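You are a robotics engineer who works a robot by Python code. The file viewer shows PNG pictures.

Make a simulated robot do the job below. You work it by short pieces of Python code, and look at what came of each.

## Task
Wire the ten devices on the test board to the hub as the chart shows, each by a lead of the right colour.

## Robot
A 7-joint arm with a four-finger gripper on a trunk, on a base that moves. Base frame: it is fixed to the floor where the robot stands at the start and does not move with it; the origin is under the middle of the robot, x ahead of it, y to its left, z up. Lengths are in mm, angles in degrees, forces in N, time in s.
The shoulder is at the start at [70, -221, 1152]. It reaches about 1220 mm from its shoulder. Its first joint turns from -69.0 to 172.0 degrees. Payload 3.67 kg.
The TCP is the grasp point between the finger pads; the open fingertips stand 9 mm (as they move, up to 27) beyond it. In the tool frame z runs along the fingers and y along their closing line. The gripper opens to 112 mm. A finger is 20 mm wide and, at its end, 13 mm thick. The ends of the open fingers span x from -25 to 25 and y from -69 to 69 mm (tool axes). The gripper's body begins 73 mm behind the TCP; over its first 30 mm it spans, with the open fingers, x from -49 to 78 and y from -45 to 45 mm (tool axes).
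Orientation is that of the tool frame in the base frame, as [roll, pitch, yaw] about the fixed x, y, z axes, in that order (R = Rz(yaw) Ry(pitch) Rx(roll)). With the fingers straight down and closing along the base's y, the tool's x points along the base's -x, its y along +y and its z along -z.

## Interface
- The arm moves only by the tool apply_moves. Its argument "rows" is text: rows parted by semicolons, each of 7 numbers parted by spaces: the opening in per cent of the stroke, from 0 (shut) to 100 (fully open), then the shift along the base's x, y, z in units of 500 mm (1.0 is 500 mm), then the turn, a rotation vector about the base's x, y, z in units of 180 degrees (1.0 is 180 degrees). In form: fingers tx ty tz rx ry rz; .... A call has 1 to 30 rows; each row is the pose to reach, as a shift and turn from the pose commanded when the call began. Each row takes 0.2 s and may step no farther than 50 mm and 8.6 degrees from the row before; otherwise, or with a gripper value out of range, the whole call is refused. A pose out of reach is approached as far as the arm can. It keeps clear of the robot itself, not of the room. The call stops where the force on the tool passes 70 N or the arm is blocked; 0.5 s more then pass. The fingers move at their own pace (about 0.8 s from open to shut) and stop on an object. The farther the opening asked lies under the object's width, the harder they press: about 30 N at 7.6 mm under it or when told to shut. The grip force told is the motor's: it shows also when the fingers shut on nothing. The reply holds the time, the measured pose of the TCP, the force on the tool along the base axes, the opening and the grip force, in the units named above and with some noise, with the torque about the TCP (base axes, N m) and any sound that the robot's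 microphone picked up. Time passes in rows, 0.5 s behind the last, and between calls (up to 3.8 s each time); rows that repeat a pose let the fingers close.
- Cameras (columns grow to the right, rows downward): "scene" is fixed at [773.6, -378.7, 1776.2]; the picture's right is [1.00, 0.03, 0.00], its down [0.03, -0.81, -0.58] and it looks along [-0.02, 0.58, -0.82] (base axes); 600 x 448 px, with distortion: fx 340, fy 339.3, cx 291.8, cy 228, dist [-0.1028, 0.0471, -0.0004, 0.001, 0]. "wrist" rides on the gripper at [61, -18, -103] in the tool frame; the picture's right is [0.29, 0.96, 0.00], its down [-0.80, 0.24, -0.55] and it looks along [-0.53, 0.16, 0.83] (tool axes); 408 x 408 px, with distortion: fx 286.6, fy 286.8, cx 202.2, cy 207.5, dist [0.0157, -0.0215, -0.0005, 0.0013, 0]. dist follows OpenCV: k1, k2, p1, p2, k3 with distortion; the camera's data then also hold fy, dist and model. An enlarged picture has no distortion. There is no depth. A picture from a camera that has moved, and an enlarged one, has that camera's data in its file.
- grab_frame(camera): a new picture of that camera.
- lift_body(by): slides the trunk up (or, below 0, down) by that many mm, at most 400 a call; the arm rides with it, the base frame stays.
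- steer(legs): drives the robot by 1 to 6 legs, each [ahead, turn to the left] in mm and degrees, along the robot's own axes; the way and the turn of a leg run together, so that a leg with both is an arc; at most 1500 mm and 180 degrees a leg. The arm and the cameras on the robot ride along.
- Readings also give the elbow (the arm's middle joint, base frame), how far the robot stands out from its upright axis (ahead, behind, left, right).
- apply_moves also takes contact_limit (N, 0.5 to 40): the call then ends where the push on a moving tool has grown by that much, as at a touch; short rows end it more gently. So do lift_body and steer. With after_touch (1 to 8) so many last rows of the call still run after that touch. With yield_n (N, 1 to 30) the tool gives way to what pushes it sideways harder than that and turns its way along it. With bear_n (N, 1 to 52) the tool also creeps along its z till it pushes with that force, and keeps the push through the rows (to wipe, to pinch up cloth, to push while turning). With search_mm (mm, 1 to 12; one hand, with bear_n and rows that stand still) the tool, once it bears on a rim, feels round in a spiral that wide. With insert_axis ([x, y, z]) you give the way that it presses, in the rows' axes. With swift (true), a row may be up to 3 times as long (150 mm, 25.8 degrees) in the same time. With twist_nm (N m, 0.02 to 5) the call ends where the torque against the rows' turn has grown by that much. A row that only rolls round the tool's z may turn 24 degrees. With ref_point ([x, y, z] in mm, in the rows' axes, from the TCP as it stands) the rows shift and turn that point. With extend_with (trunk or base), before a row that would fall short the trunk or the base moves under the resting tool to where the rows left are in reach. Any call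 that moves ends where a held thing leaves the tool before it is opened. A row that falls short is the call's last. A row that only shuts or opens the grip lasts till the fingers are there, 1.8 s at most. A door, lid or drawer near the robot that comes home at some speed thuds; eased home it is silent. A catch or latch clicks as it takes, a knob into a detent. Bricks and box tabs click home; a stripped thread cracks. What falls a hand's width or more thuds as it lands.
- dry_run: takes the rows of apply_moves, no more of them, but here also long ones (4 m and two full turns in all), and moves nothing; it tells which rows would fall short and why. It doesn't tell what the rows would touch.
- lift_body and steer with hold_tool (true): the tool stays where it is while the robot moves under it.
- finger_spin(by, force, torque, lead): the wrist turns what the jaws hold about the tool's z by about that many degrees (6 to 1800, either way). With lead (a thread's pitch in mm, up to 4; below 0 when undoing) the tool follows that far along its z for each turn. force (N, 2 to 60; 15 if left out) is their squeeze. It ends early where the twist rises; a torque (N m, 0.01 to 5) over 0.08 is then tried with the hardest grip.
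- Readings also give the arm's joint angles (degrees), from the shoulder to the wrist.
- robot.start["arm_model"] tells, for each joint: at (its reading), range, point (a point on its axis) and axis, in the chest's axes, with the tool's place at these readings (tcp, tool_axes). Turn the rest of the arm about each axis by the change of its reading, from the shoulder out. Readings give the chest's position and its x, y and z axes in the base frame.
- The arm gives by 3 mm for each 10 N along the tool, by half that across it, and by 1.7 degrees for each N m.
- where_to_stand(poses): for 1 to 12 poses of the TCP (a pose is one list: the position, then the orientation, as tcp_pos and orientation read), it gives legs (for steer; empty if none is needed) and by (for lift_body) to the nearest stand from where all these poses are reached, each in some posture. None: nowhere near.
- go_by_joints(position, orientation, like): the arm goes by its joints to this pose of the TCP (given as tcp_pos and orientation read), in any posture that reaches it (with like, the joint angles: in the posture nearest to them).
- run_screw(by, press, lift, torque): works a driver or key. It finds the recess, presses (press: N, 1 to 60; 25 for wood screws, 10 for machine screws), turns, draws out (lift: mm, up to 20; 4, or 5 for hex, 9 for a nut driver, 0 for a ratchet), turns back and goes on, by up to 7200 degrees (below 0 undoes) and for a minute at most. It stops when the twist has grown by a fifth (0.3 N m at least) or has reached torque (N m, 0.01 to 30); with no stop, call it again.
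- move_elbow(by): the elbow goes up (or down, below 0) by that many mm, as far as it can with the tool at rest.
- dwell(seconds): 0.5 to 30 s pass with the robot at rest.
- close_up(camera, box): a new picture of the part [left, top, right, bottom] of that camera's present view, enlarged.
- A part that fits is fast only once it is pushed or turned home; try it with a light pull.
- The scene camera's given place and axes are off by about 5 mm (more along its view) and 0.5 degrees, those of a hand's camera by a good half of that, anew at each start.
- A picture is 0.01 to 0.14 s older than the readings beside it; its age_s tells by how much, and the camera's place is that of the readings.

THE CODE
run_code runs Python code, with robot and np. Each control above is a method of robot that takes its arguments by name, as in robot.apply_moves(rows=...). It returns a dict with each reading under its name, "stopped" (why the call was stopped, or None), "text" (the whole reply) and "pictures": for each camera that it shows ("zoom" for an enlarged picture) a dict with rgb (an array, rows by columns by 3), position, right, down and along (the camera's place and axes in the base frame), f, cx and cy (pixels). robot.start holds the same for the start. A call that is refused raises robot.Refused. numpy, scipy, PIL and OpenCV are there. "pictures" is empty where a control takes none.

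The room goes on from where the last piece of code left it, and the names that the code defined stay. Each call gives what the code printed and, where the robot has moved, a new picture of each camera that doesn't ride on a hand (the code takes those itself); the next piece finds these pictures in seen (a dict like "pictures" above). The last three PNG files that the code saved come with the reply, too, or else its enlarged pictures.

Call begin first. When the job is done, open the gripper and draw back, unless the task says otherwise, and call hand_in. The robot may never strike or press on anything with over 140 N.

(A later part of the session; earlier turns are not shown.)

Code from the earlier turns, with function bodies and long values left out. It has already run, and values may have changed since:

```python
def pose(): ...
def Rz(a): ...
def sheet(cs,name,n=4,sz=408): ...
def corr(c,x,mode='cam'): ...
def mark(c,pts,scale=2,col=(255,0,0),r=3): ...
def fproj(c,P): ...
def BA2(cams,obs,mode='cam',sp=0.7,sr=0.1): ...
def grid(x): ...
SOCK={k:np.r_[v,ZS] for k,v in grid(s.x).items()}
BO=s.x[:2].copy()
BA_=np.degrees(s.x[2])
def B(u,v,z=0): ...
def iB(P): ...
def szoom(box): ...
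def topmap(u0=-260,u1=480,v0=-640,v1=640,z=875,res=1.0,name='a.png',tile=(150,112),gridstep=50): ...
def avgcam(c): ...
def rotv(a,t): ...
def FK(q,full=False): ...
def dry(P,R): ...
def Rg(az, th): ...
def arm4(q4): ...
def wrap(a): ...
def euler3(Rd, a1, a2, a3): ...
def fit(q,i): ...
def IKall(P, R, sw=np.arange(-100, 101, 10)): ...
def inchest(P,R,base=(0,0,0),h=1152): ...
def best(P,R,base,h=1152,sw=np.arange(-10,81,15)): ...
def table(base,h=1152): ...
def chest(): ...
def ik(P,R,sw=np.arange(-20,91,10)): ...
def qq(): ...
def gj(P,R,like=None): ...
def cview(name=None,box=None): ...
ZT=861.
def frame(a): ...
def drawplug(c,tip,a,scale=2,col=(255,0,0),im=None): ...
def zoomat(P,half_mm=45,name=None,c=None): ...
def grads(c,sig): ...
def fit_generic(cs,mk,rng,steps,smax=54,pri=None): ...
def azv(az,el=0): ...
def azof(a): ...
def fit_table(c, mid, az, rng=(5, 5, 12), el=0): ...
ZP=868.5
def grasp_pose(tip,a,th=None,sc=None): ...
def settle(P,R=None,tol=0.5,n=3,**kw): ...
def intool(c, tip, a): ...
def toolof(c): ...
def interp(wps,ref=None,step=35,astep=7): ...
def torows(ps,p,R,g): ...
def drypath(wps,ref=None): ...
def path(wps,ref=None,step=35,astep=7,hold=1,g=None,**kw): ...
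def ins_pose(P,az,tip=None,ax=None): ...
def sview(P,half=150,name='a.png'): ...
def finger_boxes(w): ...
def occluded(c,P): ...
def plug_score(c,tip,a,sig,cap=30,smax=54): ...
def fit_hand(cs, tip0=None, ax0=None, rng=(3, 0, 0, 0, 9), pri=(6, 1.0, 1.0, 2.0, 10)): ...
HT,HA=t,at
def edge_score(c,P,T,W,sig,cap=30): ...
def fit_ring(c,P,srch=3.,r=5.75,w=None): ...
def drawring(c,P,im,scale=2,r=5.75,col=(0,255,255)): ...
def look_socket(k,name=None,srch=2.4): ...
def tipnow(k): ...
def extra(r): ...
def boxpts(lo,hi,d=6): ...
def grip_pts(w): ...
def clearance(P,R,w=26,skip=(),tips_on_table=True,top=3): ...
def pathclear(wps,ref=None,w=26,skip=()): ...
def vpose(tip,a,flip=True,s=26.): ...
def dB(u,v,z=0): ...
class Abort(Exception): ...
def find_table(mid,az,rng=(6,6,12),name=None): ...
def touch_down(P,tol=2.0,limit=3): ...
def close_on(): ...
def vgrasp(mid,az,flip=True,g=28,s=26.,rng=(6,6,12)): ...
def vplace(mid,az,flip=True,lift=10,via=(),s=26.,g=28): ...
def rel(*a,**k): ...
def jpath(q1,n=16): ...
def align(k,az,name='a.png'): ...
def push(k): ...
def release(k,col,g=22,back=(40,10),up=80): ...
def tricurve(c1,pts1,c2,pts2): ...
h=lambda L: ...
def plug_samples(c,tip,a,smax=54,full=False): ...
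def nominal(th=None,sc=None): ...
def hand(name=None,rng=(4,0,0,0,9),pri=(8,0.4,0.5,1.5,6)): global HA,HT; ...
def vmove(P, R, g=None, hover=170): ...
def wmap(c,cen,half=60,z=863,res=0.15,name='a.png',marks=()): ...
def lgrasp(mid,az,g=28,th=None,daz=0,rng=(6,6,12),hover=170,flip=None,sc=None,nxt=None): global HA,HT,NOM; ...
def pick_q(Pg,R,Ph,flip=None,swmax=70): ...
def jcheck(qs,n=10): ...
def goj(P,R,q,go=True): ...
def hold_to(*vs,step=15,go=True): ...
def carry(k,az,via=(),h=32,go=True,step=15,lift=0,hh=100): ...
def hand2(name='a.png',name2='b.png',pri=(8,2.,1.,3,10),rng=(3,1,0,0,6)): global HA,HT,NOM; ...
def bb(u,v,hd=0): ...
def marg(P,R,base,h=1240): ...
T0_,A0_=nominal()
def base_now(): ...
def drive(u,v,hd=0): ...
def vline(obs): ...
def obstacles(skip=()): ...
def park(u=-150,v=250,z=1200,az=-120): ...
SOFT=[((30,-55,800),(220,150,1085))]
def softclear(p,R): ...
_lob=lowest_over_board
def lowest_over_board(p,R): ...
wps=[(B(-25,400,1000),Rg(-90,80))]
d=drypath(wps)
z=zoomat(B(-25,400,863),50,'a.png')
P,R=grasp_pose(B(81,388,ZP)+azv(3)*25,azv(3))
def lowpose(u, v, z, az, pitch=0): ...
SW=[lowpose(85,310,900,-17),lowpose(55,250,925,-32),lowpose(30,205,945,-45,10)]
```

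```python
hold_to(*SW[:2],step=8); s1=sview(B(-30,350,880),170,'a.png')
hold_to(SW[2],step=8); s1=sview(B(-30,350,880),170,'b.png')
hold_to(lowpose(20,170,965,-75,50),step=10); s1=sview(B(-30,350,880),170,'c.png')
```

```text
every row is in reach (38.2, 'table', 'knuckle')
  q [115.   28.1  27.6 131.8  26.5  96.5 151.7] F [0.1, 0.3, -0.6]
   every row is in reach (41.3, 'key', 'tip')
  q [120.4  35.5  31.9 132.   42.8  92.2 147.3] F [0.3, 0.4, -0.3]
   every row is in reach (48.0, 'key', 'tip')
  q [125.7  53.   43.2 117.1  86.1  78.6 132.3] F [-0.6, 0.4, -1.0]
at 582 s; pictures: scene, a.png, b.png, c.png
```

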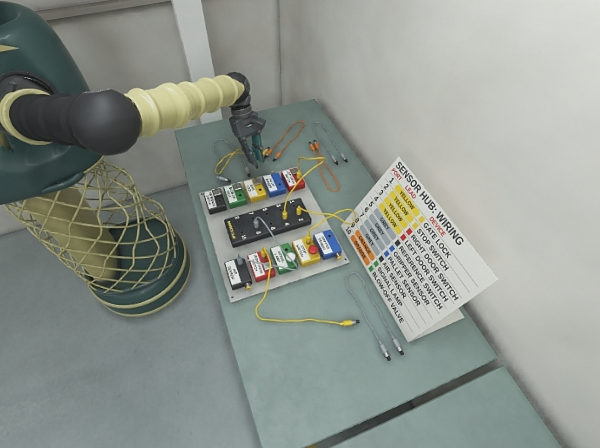

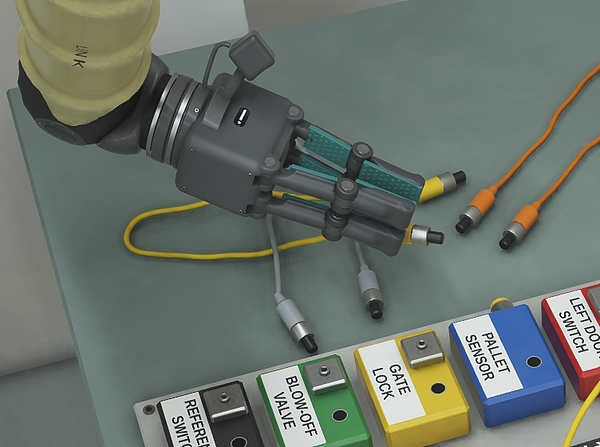

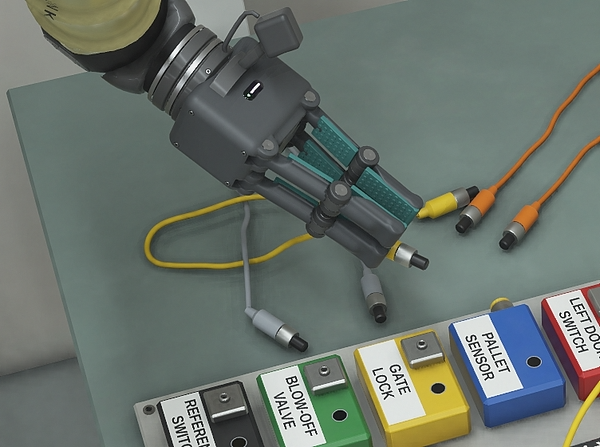

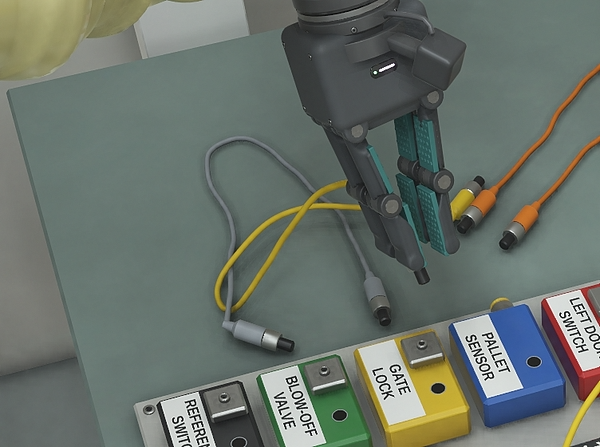

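```python
carry('gate',-90,hh=55,step=10)
s1=sview(B(-30,300,880),170,'b.png')
align('gate',-90); push('gate'); release('gate','yellow',up=110)
wps=[(B(-40,200,1100),Rg(-90,90)),(B(-50,290,1040),Rg(-90,80))]; d=drypath(wps); print(d)
if 'every' in d: path(wps,g=100,hold=2)
c=cview('c.png'); s1=sview(B(-30,300,880),170,'b.png')
```

```text
every row is in reach | path (50.4, 'dev', 'tip') | final [(11.1, 'dev', 'tip'), (20.6, 'key', 'tip'), (34.7, 'hub', 'tip'), (37.4, 'plate', 'tip')]
  q [119.6  71.5  47.7 104.6 115.6  65.7 111.5] F [-0.2, 0.4, -0.4]
  in hand [-6.76  0.27 54.03] pitch 21.0 yaw -0.4 score 0.39 [-0.64  0.09  0.23  0.43 -0.97]
  ring [-1.25  0.07] s 0.56 vis 0.48 tip [-0.32 -0.58 23.78]
  ring [-0.62  0.13] s 0.56 vis 0.42 tip [-0.87 -0.34 10.91]
  ring [-0.69  0.79] s 0.44 vis 0.48 tip [ 0.37 -0.71  8.37]
  ring [-0.51 -0.45] s 0.43 vis 0.42 tip [-0.32  0.24  4.92]
  first contact [-0.7   1.65 -6.9 ] [-1.9, -2.3, 0.4]
   push [-0.95  1.54 -6.96] [-1.54, -2.09, 3.73]
   push [-0.97  1.34 -6.83] [-1.33, -1.0, 9.06]
   push [-0.87  0.34 -8.63] [-1.25, -2.41, 11.3]
   ['heard: snap']
   push [ -1.13   0.63 -12.57] [-1.78, -2.28, 8.85]
   push [ -2.09   2.22 -12.14] [-1.62, -1.52, 14.24]
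  pull [-2.04, -1.39, -3.92] rise 0.1
  out [1.0, 0.7, 0.4] ['2', '4', '8', 'air', 'gate', 'left', 'right', 'stop']
every row is in reach
at 607 s; pictures: scene, a.png, c.png, b.png
```

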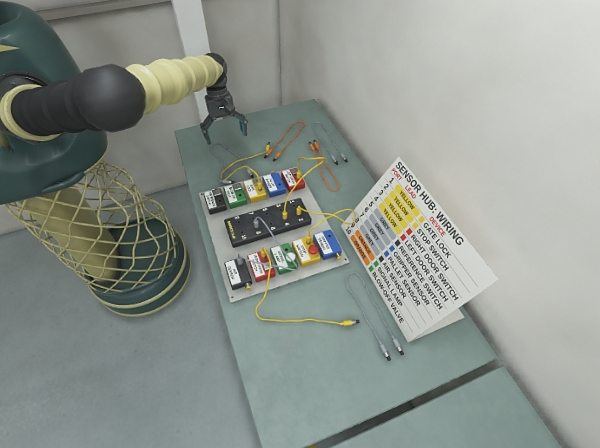

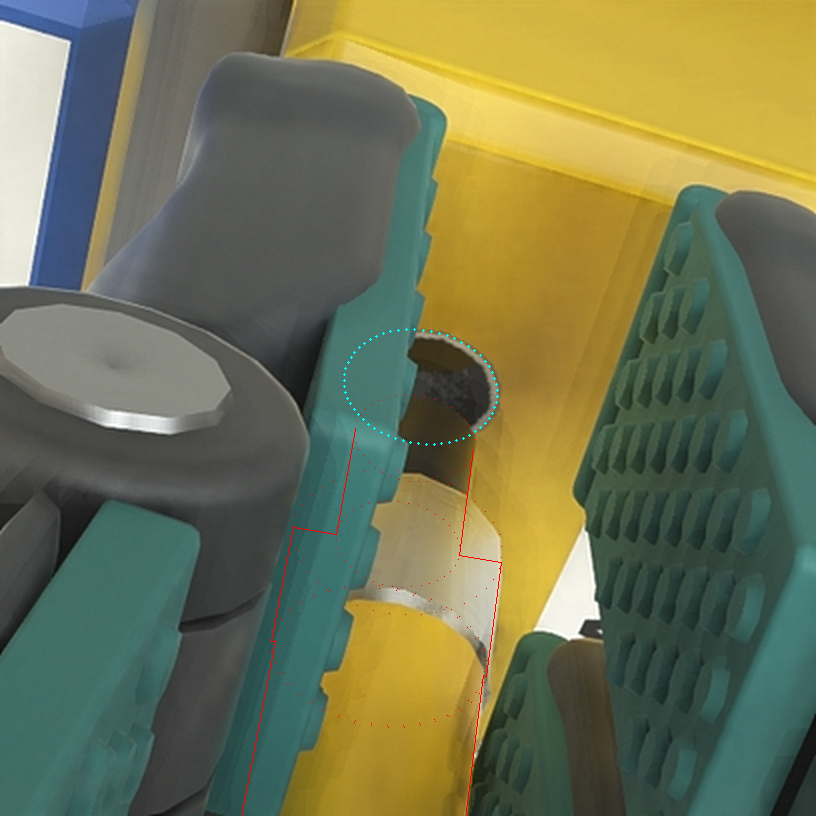

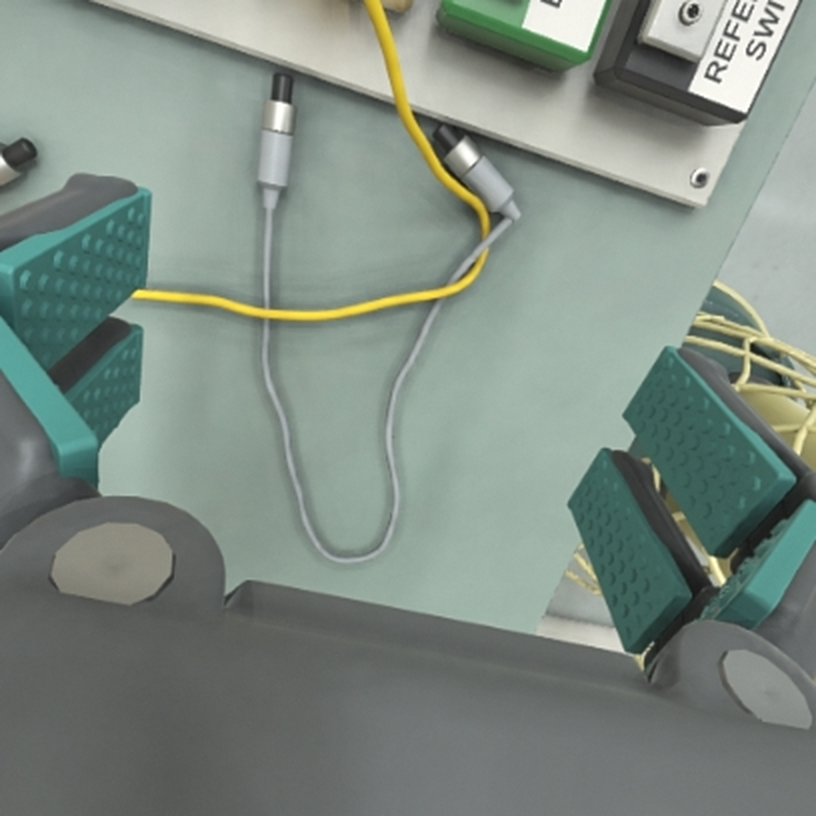

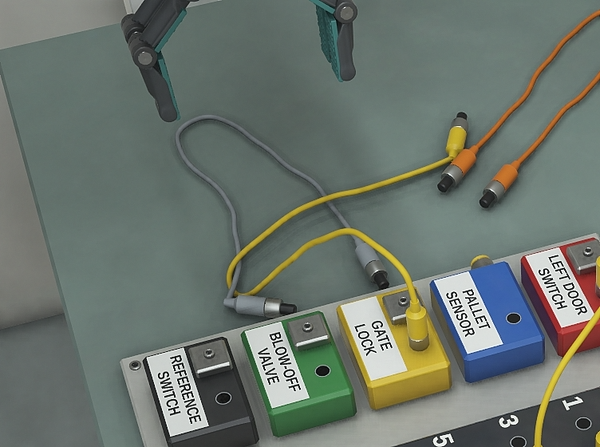

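```python
wmap(c,(-20,360),150,z=864,res=0.33,name='a.png')
z=zoomat(B(-72,275,870),50,'b.png')
```

```text
at 607 s; pictures: a.png, b.png
```

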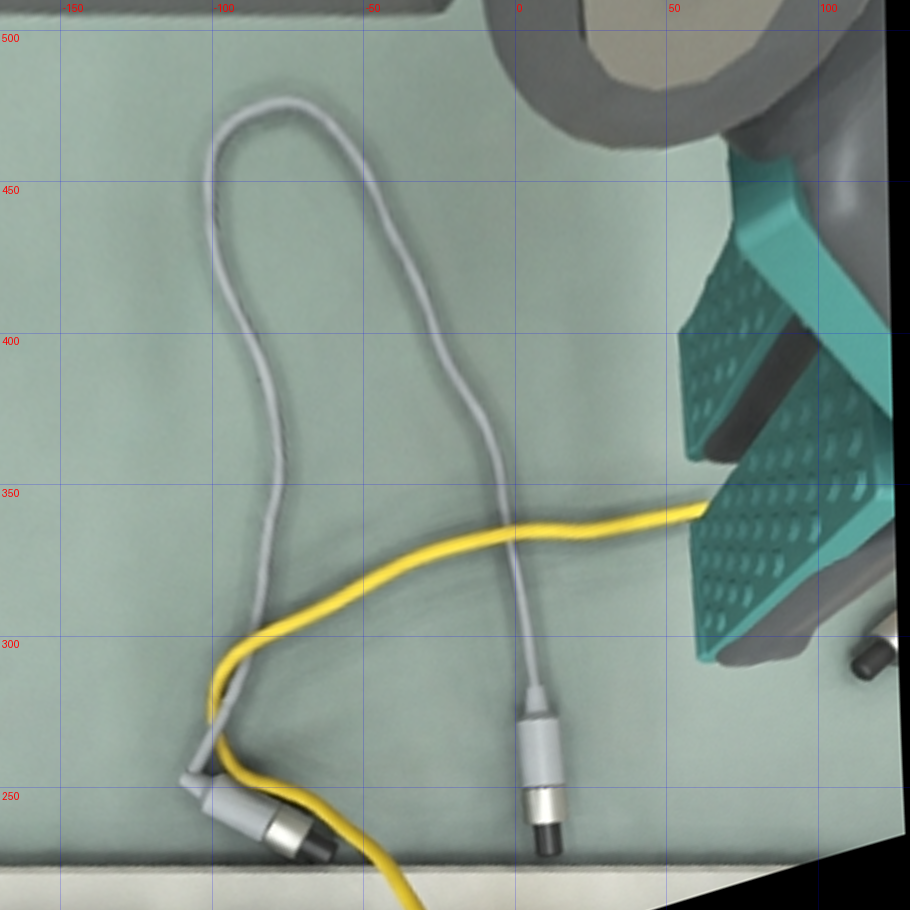

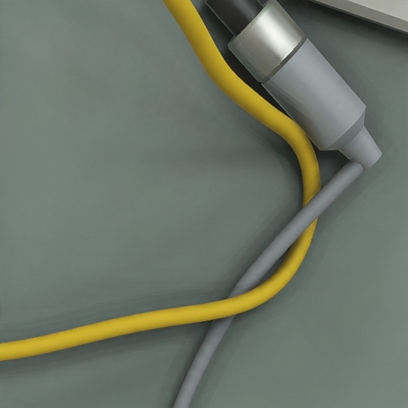

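```python
def pinch(u,v,az,g=18):
    P=B(u,v,ZT+26.5); R=Rg(az,90); print(clearance(P,R,g*1.12))
    path([(P+[0,0,40],R)],g=g,step=25,hold=2); settle(P+[0,0,18],R,tol=1,n=2); settle(P+[0,0,8],R,tol=1,n=2,step=4)
    touch_down(P); r=rel(g=0,hold=4); print('  pinch',r['gripper_width'])
    if not 2.5<r['gripper_width']<6.5: raise Abort('pinch')
pinch(-81,362,-90)
ims=[]
rel((0,0,10),step=4)
for i in range(3):
    r=rel(dB(8,25,0),step=4,contact_limit=3); print(r['stopped'],r['force']); ims.append(cview())
    if r['stopped']: break
sheet(ims,'a.png',3,540); s1=sview(B(-30,330,880),170,'b.png')
```

```text
[(34.5, 'table', 'knuckle'), (110.0, 'key', 'cam'), (112.1, 'dev', 'cam')]
  touch [ 0.09 -0.1  -1.7 ] True
  pinch 3.7
None [1.0, -0.3, -0.4]
None [-1.1, 0.5, -1.4]
None [0.7, -0.5, -0.3]
at 623 s; pictures: scene, a.png, b.png
```

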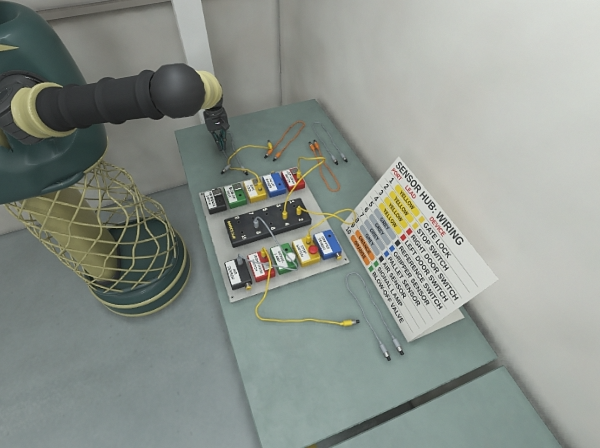

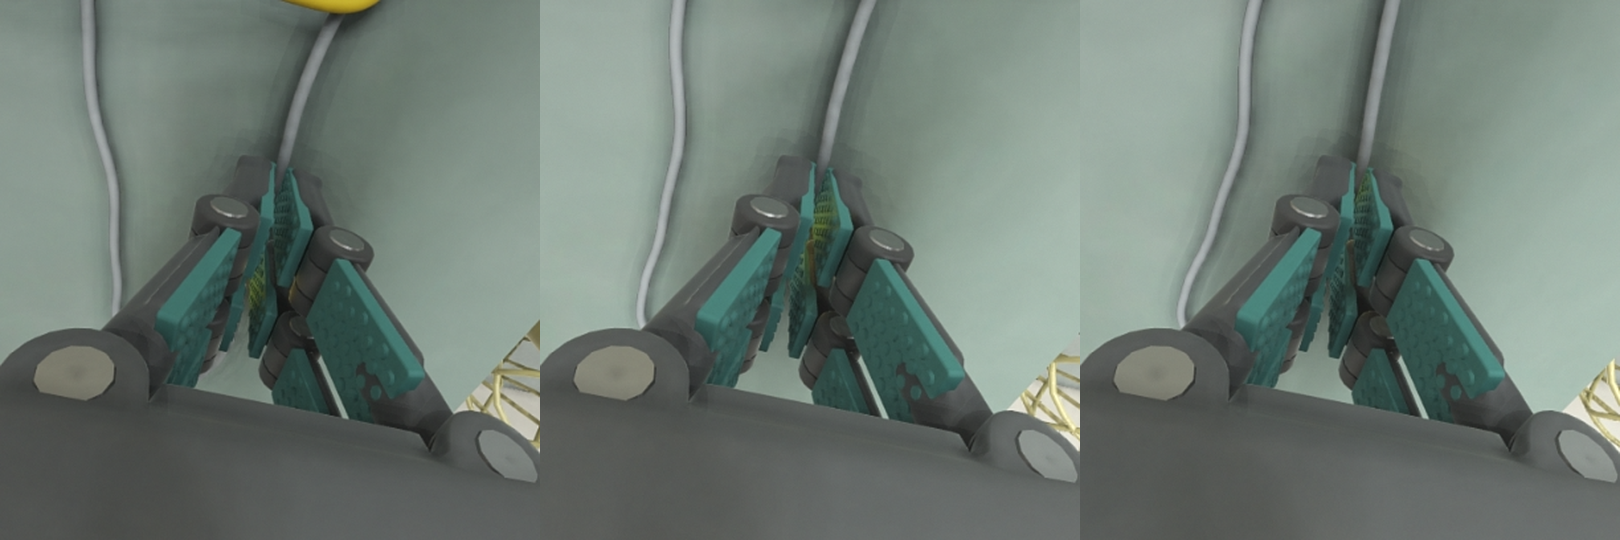

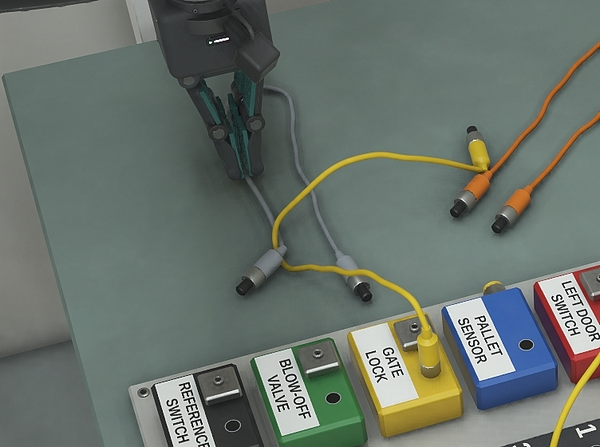

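```python
ims=[]
for i in range(2):
    r=rel(dB(8,22,0),step=4,contact_limit=3); print(r['stopped'],r['force']); ims.append(sview(B(-40,350,875),80,'abc'[i]+'.png'))
    if r['stopped']: break
```

```text
None [0.5, -0.7, -0.2]
None [0.9, -0.6, 0.9]
at 627 s; pictures: scene, a.png, b.png
```

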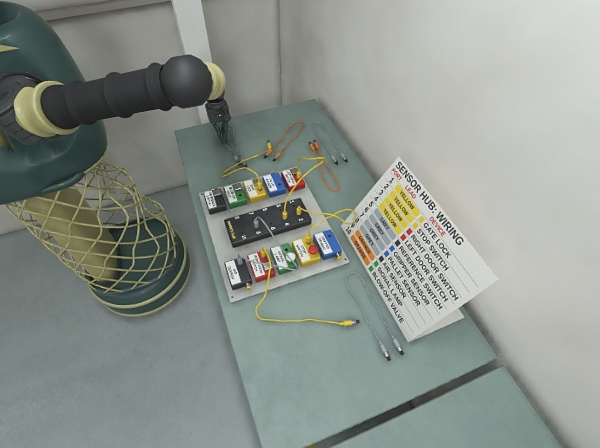

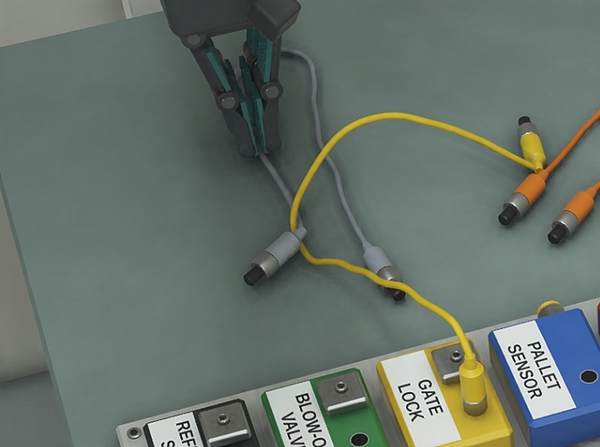

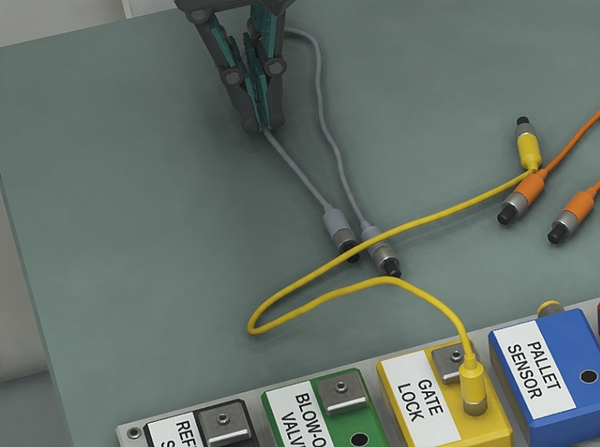

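```python
p,R=pose(); print(iB(p))
path([(p+dB(-75,10,0),Rz(30)@R),(p+dB(-75,10,-8),Rz(30)@R)],step=6,astep=3); rel(g=20,hold=3); rel((0,0,80),step=15)
park(-170,560,1220,-90)
M=topmap(-230,440,200,630,z=ZP,res=0.6,name='b.png',tile=(110,82))
```

```text
[-39.73 482.3  898.6 ]
at 636 s; pictures: scene, b.png
```

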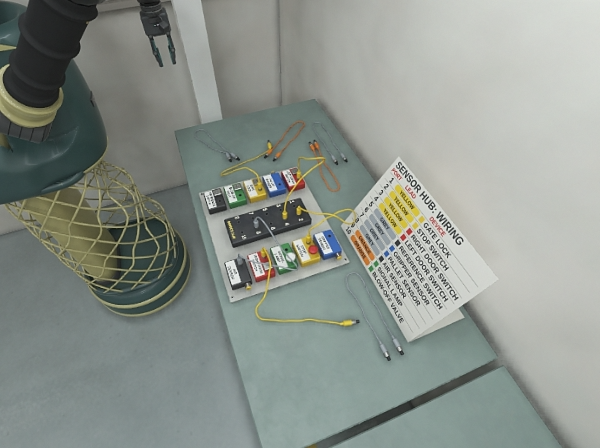

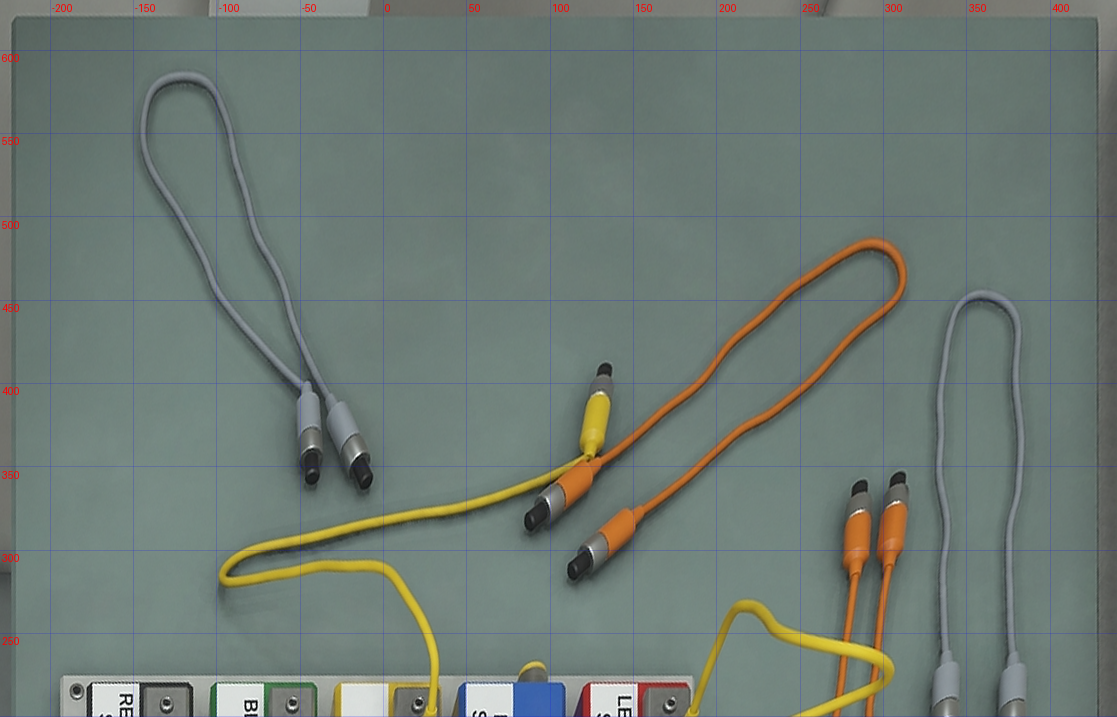

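```python
a=azv(80); P,R=vpose(B(128,383,ZP)+a*25,a,True,12.)
vmove(P,R,g=28); print(qq())
def vgrasp(mid,az,flip=True,g=28,s=26.,rng=(6,6,12),off=0.,ztol=2.0):
    a=azv(az); tip=np.array(mid)+a*25; P,R=vpose(tip,a,flip,s)
    path([(P+[0,0,45],R)],g=max(g,30),step=25,hold=2)
    tip,a=find_table(mid,az,rng,'a.png'); P,R=vpose(tip,a,flip,s); P=P+np.cross([0,0,1.],a)*off; print('  clear',clearance(P,R,g*1.12))
    rel(g=g,hold=2)
    settle(P+[0,0,20],R,tol=1,n=2); settle(P+[0,0,15],R,tol=.8,n=2,step=4)
    touch_down(P,ztol); rel((0,0,0.7)); close_on()
vgrasp(B(128,383,ZP),80,g=21,s=12.)
vplace(B(110,480,ZP),25,s=12.,lift=14)
tip,a=find_table(B(110,480,ZP),25,(8,8,24),name='b.png'); c=cview('c.png')
```

```text
[124.8  27.8  43.   96.8 120.6  61.7 147.3]
  plug [131.75 407.51] az 79.5 score 0.48 [-0.21  0.8  -0.54]
  clear [(34.5, 'table', 'knuckle'), (132.0, 'key', 'cam'), (132.1, 'nose', 'cam')]
  touch [-0.1   0.52  3.8 ] True
Traceback (most recent call last):
  File "code99", line 11, in <module>
    vgrasp(B(128,383,ZP),80,g=21,s=12.)
    ~~~~~~^^^^^^^^^^^^^^^^^^^^^^^^^^^^^
  File "code99", line 10, in vgrasp
    touch_down(P,ztol); rel((0,0,0.7)); close_on()
    ~~~~~~~~~~^^^^^^^^
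  File "code49", line 12, in touch_down
    if e[2]>tol or not r['stopped']: raise Abort('touch height')
                                     ^^^^^^^^^^^^^^^^^^^^^^^^^^^
Abort: touch height
at 648 s; pictures: scene, a.png
```

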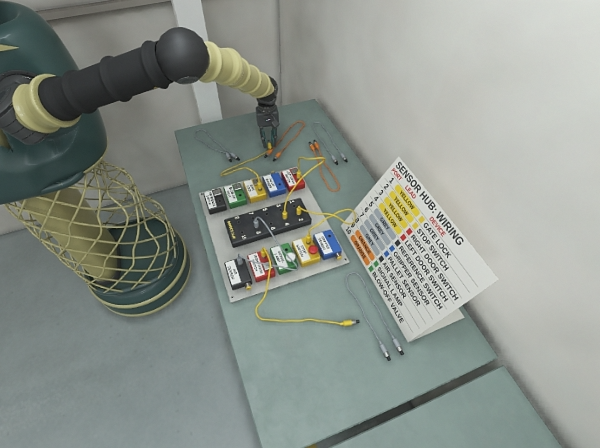

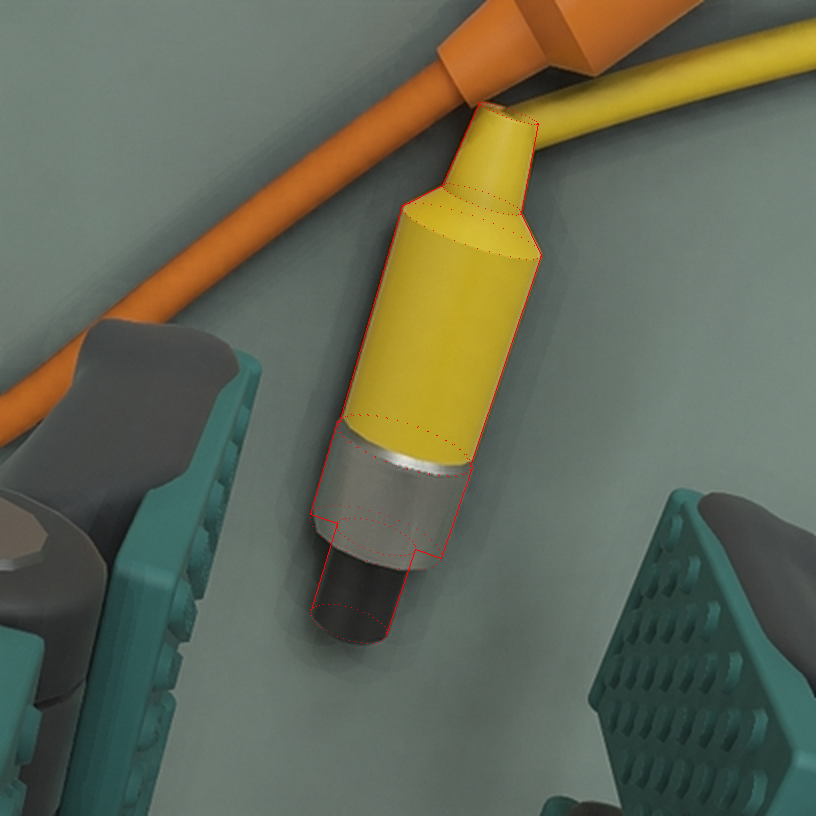

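```python
rel((0,0,3)); rel(azv(80)*5+dB(-1,0,0),hold=1)
P=pose()[0].copy(); P[2]=ZT+26.5
touch_down(P); rel((0,0,0.7)); close_on()
vplace(B(110,480,ZP),25,s=7.,lift=14)
tip,a=find_table(B(110,480,ZP),25,(8,8,24),name='b.png'); c=cview('c.png')
```

```text
touch [ 0.9 -1.7  1.8] True
  grip 14.8 29.8
SHORT [ 5.25 -9.06 -0.1 ] a turn about the tool's z of: [0.0, -360.0]
trunk travel left (down, up): [-690.0, 150.0]
robot x, y, heading: [-137.7, 547.1, 22.1]
stands out: [849.0, 280.0, 300.0, 300.0]
chest position: [-137.9, 546.7, 1242.9]
chest axes: [[0.9259, 0.3778, -0.0001], [-0.3778, 0.9259, 0.0001], [0.0001, 0.0, 1.0]]
SHORT [ 5.25 -9.16  5.7 ] rn about the tool's z of: [0.0, -360.0]
trunk travel left (down, up): [-690.0, 150.0]
robot x, y, heading: [-137.7, 547.1, 22.1]
stands out: [849.0, 280.0, 300.0, 300.0]
chest position: [-137.6, 546.4, 1242.9]
chest axes: [[0.9259, 0.3779, -0.0002], [-0.3779, 0.9259, 0.0003], [0.0003, -0.0002, 1.0]]
  touch [ 3.95 -9.46  2.5 ] True
  plug [134.07 483.77] az 44.3 score 0.53 [ -0.19 -15.01  19.27]
at 662 s; pictures: scene, b.png, c.png
```

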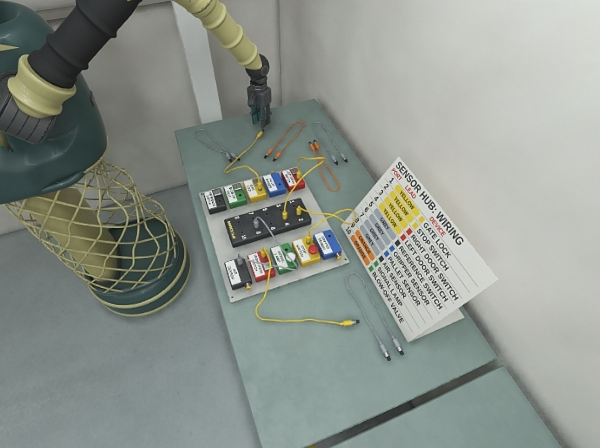

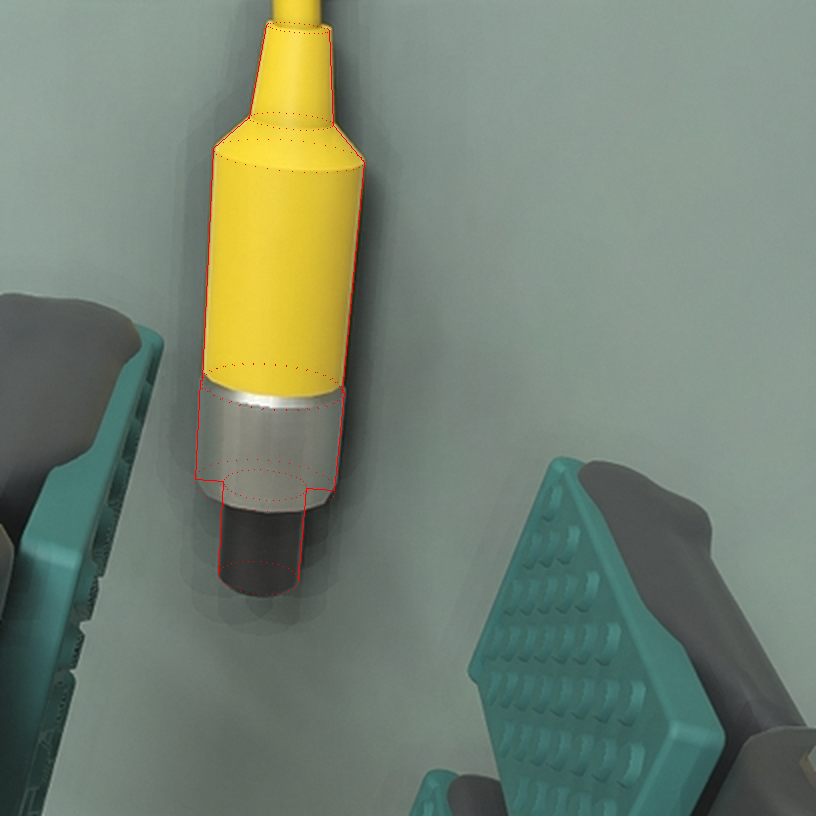

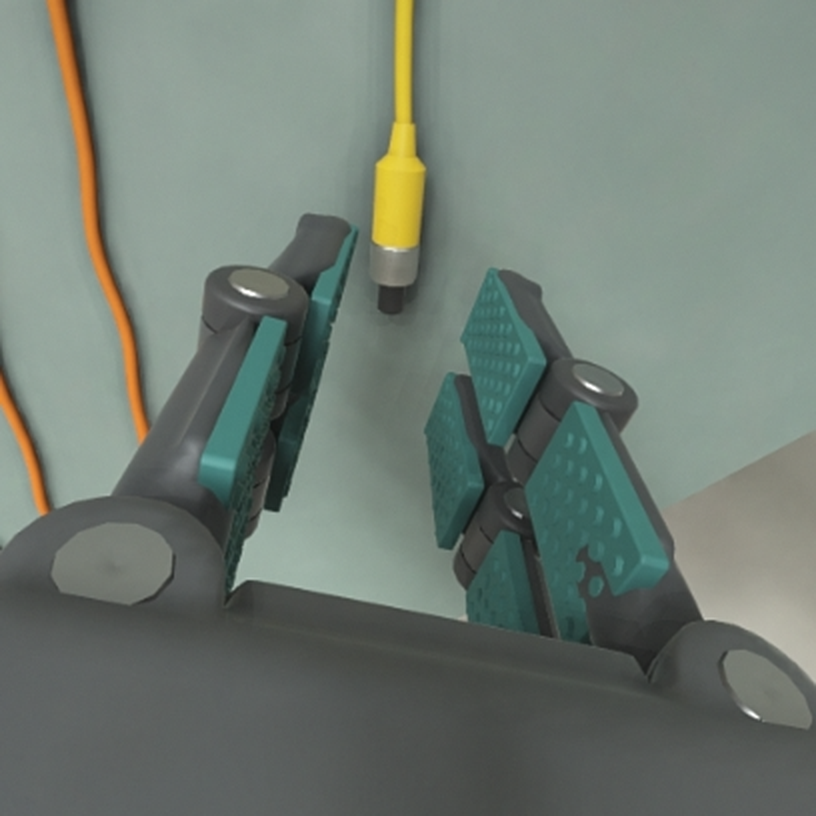

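```python
print(qq())
lgrasp(tip-a*25,azof(a)); print(qq())
p,R=pose()
for az in (135,160,180):
    VIA=[(p+[0,0,50],R),(130,330,1010,90),(100,200,1015,az),(90,90,1015,az)]
    carry('1',az,via=VIA,go=False,hh=110)
```

```text
[127.7  -2.9  14.5  94.9 163.4  34.4 172.6]
  clear [(12.0, 'table', 'knuckle'), (72.2, 'key', 'wrist'), (74.6, 'dev', 'wrist')]
  margin 29 swivel 30
  joint path: clear (137.4, 'table', 'knuckle') low over board 1108, trunk 759 (0, 0) [134.  26.  16. 122. 131. -37. -11.]
  plug [134.39 481.93] az 44.3 score 0.57 [-1.06 -1.55  0.03]
  touch [ 0.41 -0.69  0.09] True
  grip 15.1 30.1
  in hand [-6.52 -0.15 52.66] pitch 21.7 yaw -0.6 score 0.38 [-1.83  0.42 -0.07  0.63 -0.32]
[117.7  23.4  15.7 116.3 129.8 -47.1 -15.3]
   every row is in reach | path (22.3, 'plugtop 2', 'tip') | final [(2.4, 'hub', 'tip'), (12.3, 'plug 2', 'tip'), (17.0, 'plugtop 2', 'tip'), (23.1, 'plugtop 4', 'knuckle')]
   every row is in reach | path (20.0, 'plugtop 2', 'tip') | final [(2.4, 'hub', 'tip'), (7.8, 'plug 2', 'tip'), (11.3, 'plugtop 2', 'tip'), (14.6, 'plug 4', 'knuckle')]
   every row is in reach | path (17.0, 'plug 4', 'tip') | final [(-0.3, 'plug 4', 'knuckle'), (2.4, 'hub', 'tip'), (3.0, 'plugtop 4', 'knuckle'), (3.7, 'plugtop 2', 'knuckle')]
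at 679 s; pictures: scene, a.png, b.png
```

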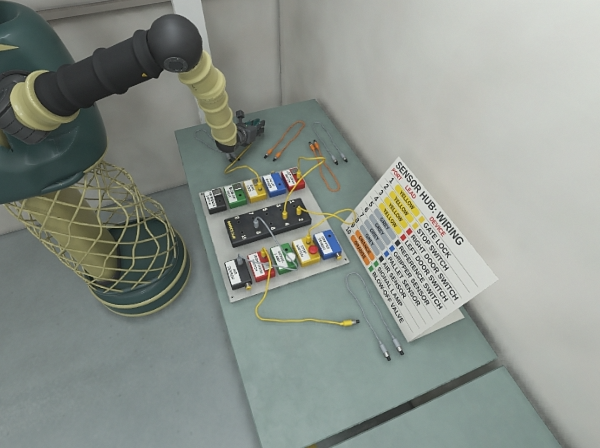

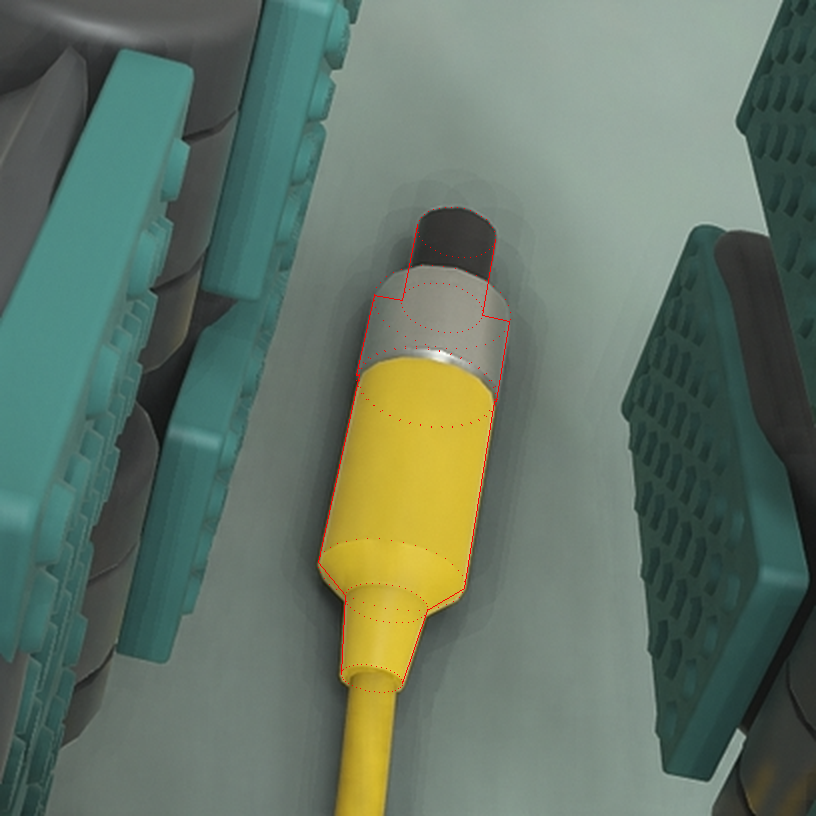

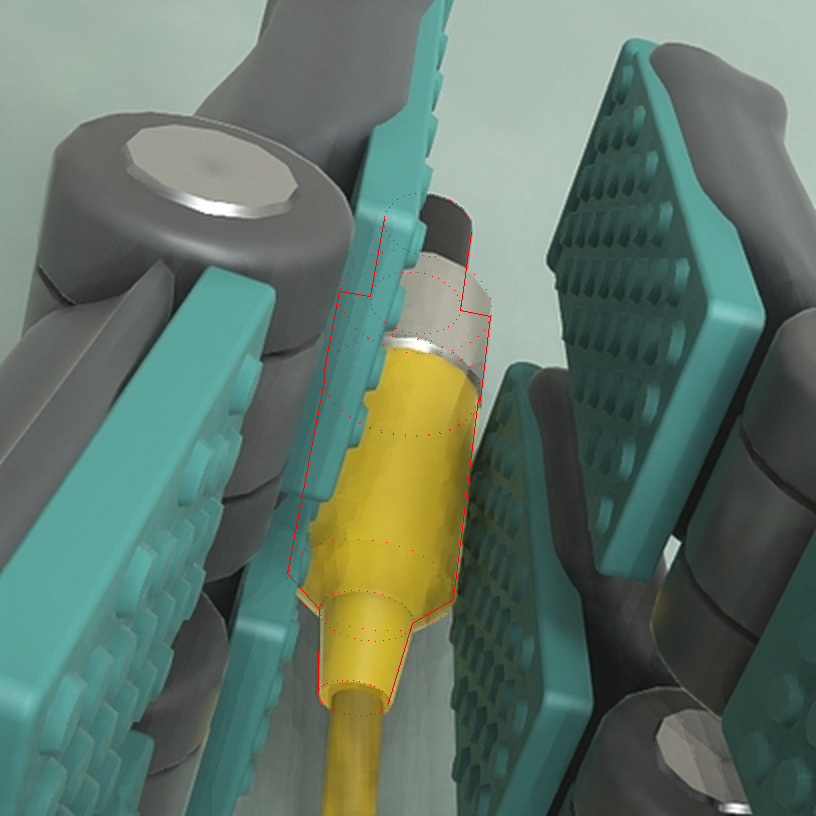

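```python
SC_=32.
p,R=pose()
hold_to((p+[0,0,50],R),(150,340,1010,90),(130,220,1015,140),(90,90,1015,140))
s1=sview(B(70,150,930),200,'a.png'); c=cview('b.png')
```

```text
every row is in reach (60.5, 'table', 'knuckle')
  q [144.9  47.3  18.5 113.3  89.9  53.5 -89.4] F [0.3, 0.2, 0.1]
at 692 s; pictures: scene, a.png, b.png
```

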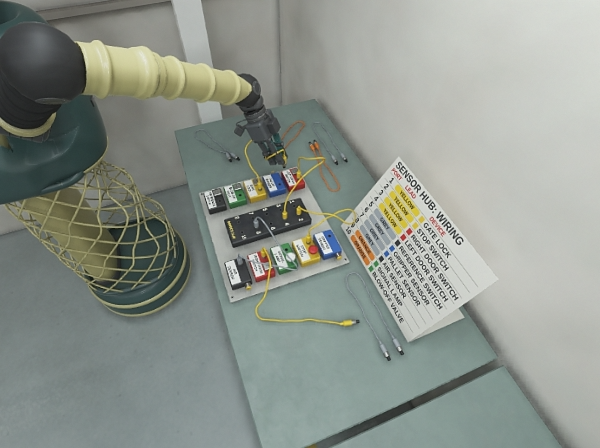

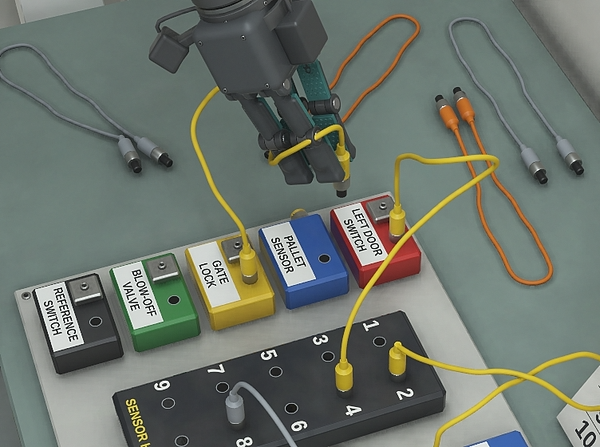

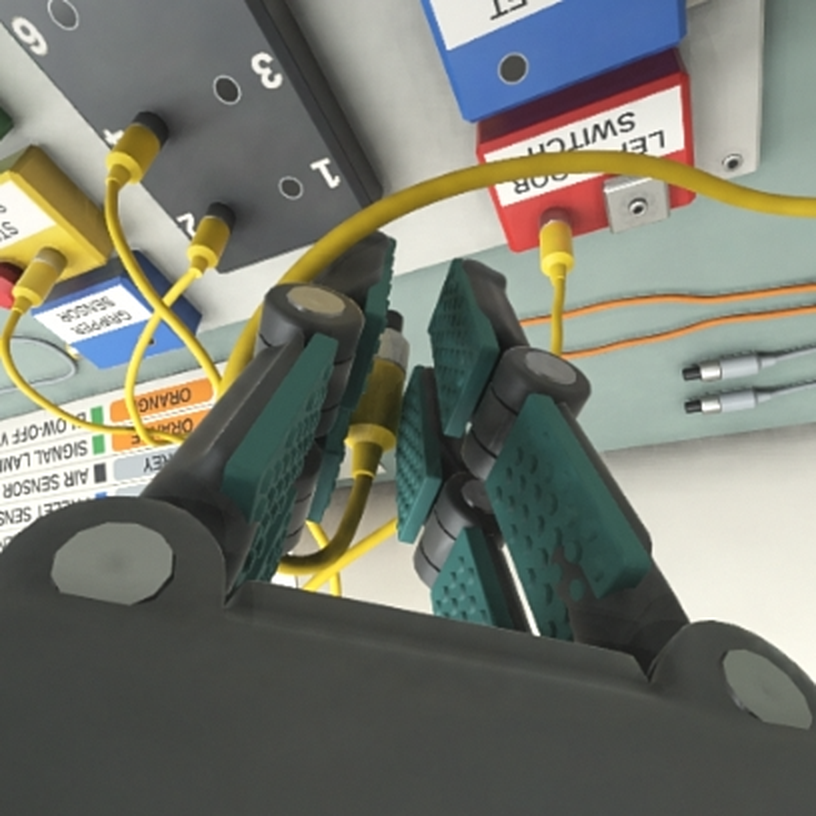

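```python
hold_to((85,85,1015,92),(93,30,1005,92))
s1=sview(B(70,120,930),200,'a.png'); c=cview('b.png')
print(clearance(*ins_pose(SOCK['1']-[0,0,10],92,HT,HA),25,top=4))
```

```text
every row is in reach (85.5, 'plugtop gate', 'tip')
  q [137.8  40.   17.5 100.3 102.8  63.7 -56. ] F [0.1, -0.1, 0.6]
[(3.2, 'hub', 'tip'), (27.0, 'plug 2', 'tip'), (30.2, 'plug 4', 'tip'), (31.2, 'plugtop 2', 'tip')]
at 695 s; pictures: scene, a.png, b.png
```

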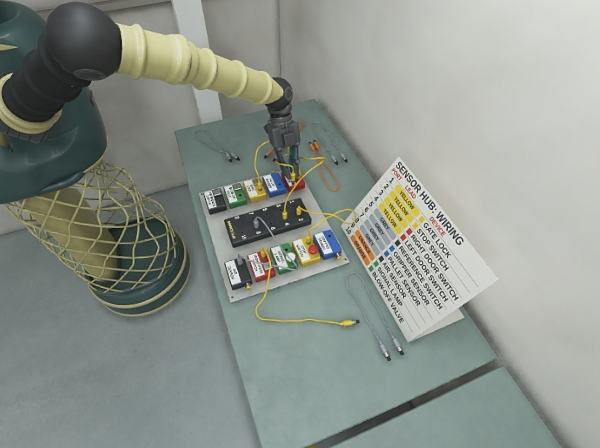

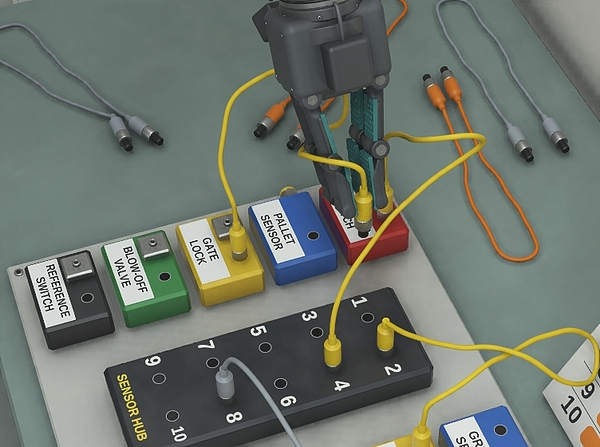

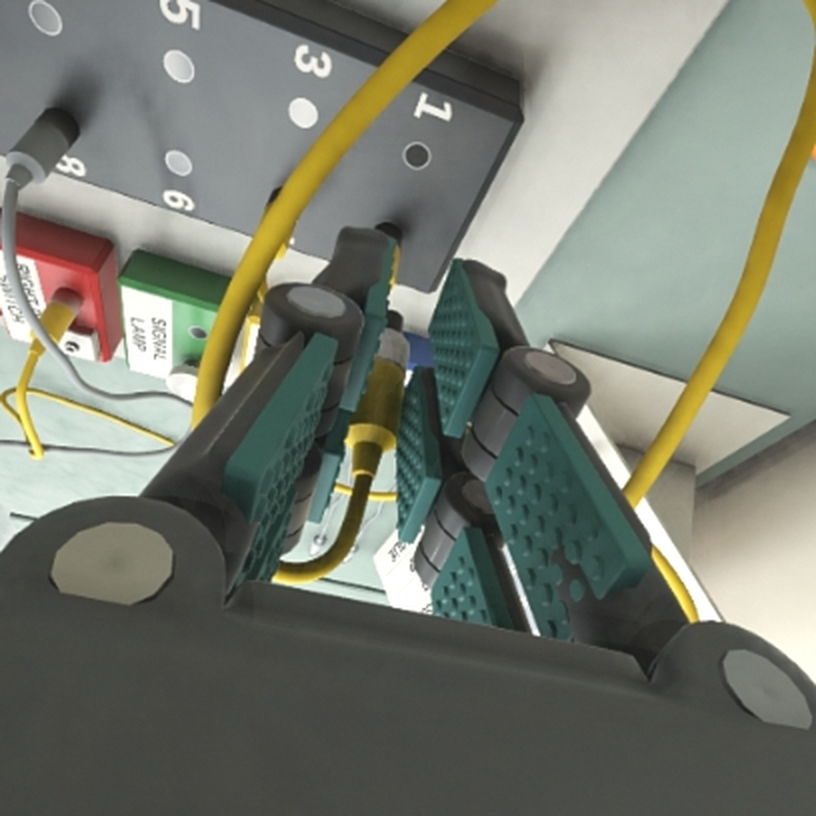

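```python
carry('1',92,hh=60,step=10)
c=cview('b.png')
align('1',92); push('1')
s1=sview(B(70,120,930),200,'c.png')
```

```text
every row is in reach | path (32.8, 'plugtop 2', 'tip') | final [(3.2, 'hub', 'tip'), (27.0, 'plug 2', 'tip'), (30.2, 'plug 4', 'tip'), (31.2, 'plugtop 2', 'tip')]
  q [132.2  39.9  16.8  99.8  99.4  59.1 -51.7] F [0.0, -1.3, -0.1]
  in hand [-6.16 -0.05 52.87] pitch 22.6 yaw -0.6 score 0.39 [-1.49  0.14  0.01  0.61  0.58]
  ring [ 0.77 -0.16] s 0.69 vis 0.53 tip [-0.17  0.03 23.69]
  ring [ 0.54 -1.17] s 0.71 vis 0.47 tip [ 0.54  0.45 11.88]
  ring [0.61 0.37] s 0.66 vis 0.43 tip [ 0.67 -0.76  7.04]
  ring [ 1.14 -0.49] s 0.56 vis 0.45 tip [-0.77  0.82  7.12]
  ring [0.09 0.14] s 0.53 vis 0.47 tip [ 0.12 -0.11  5.72]
  first contact [ 0.53  0.71 -6.55] [-1.9, -1.1, -0.7]
   push [ 0.62  0.82 -6.56] [-2.1, -0.14, 4.63]
   push [ 0.04  0.66 -7.32] [-1.74, -0.47, 8.88]
   push [ -0.14  -0.48 -10.77] [-3.33, -1.14, 9.07]
   ['heard: snap']
   push [ -0.1    0.94 -11.32] [-1.27, -1.54, 10.15]
   push [  0.02   0.88 -11.28] [-0.67, -2.06, 14.51]
  pull [-2.08, 2.55, -3.66] rise -0.6
at 714 s; pictures: scene, b.png, a.png, c.png
```

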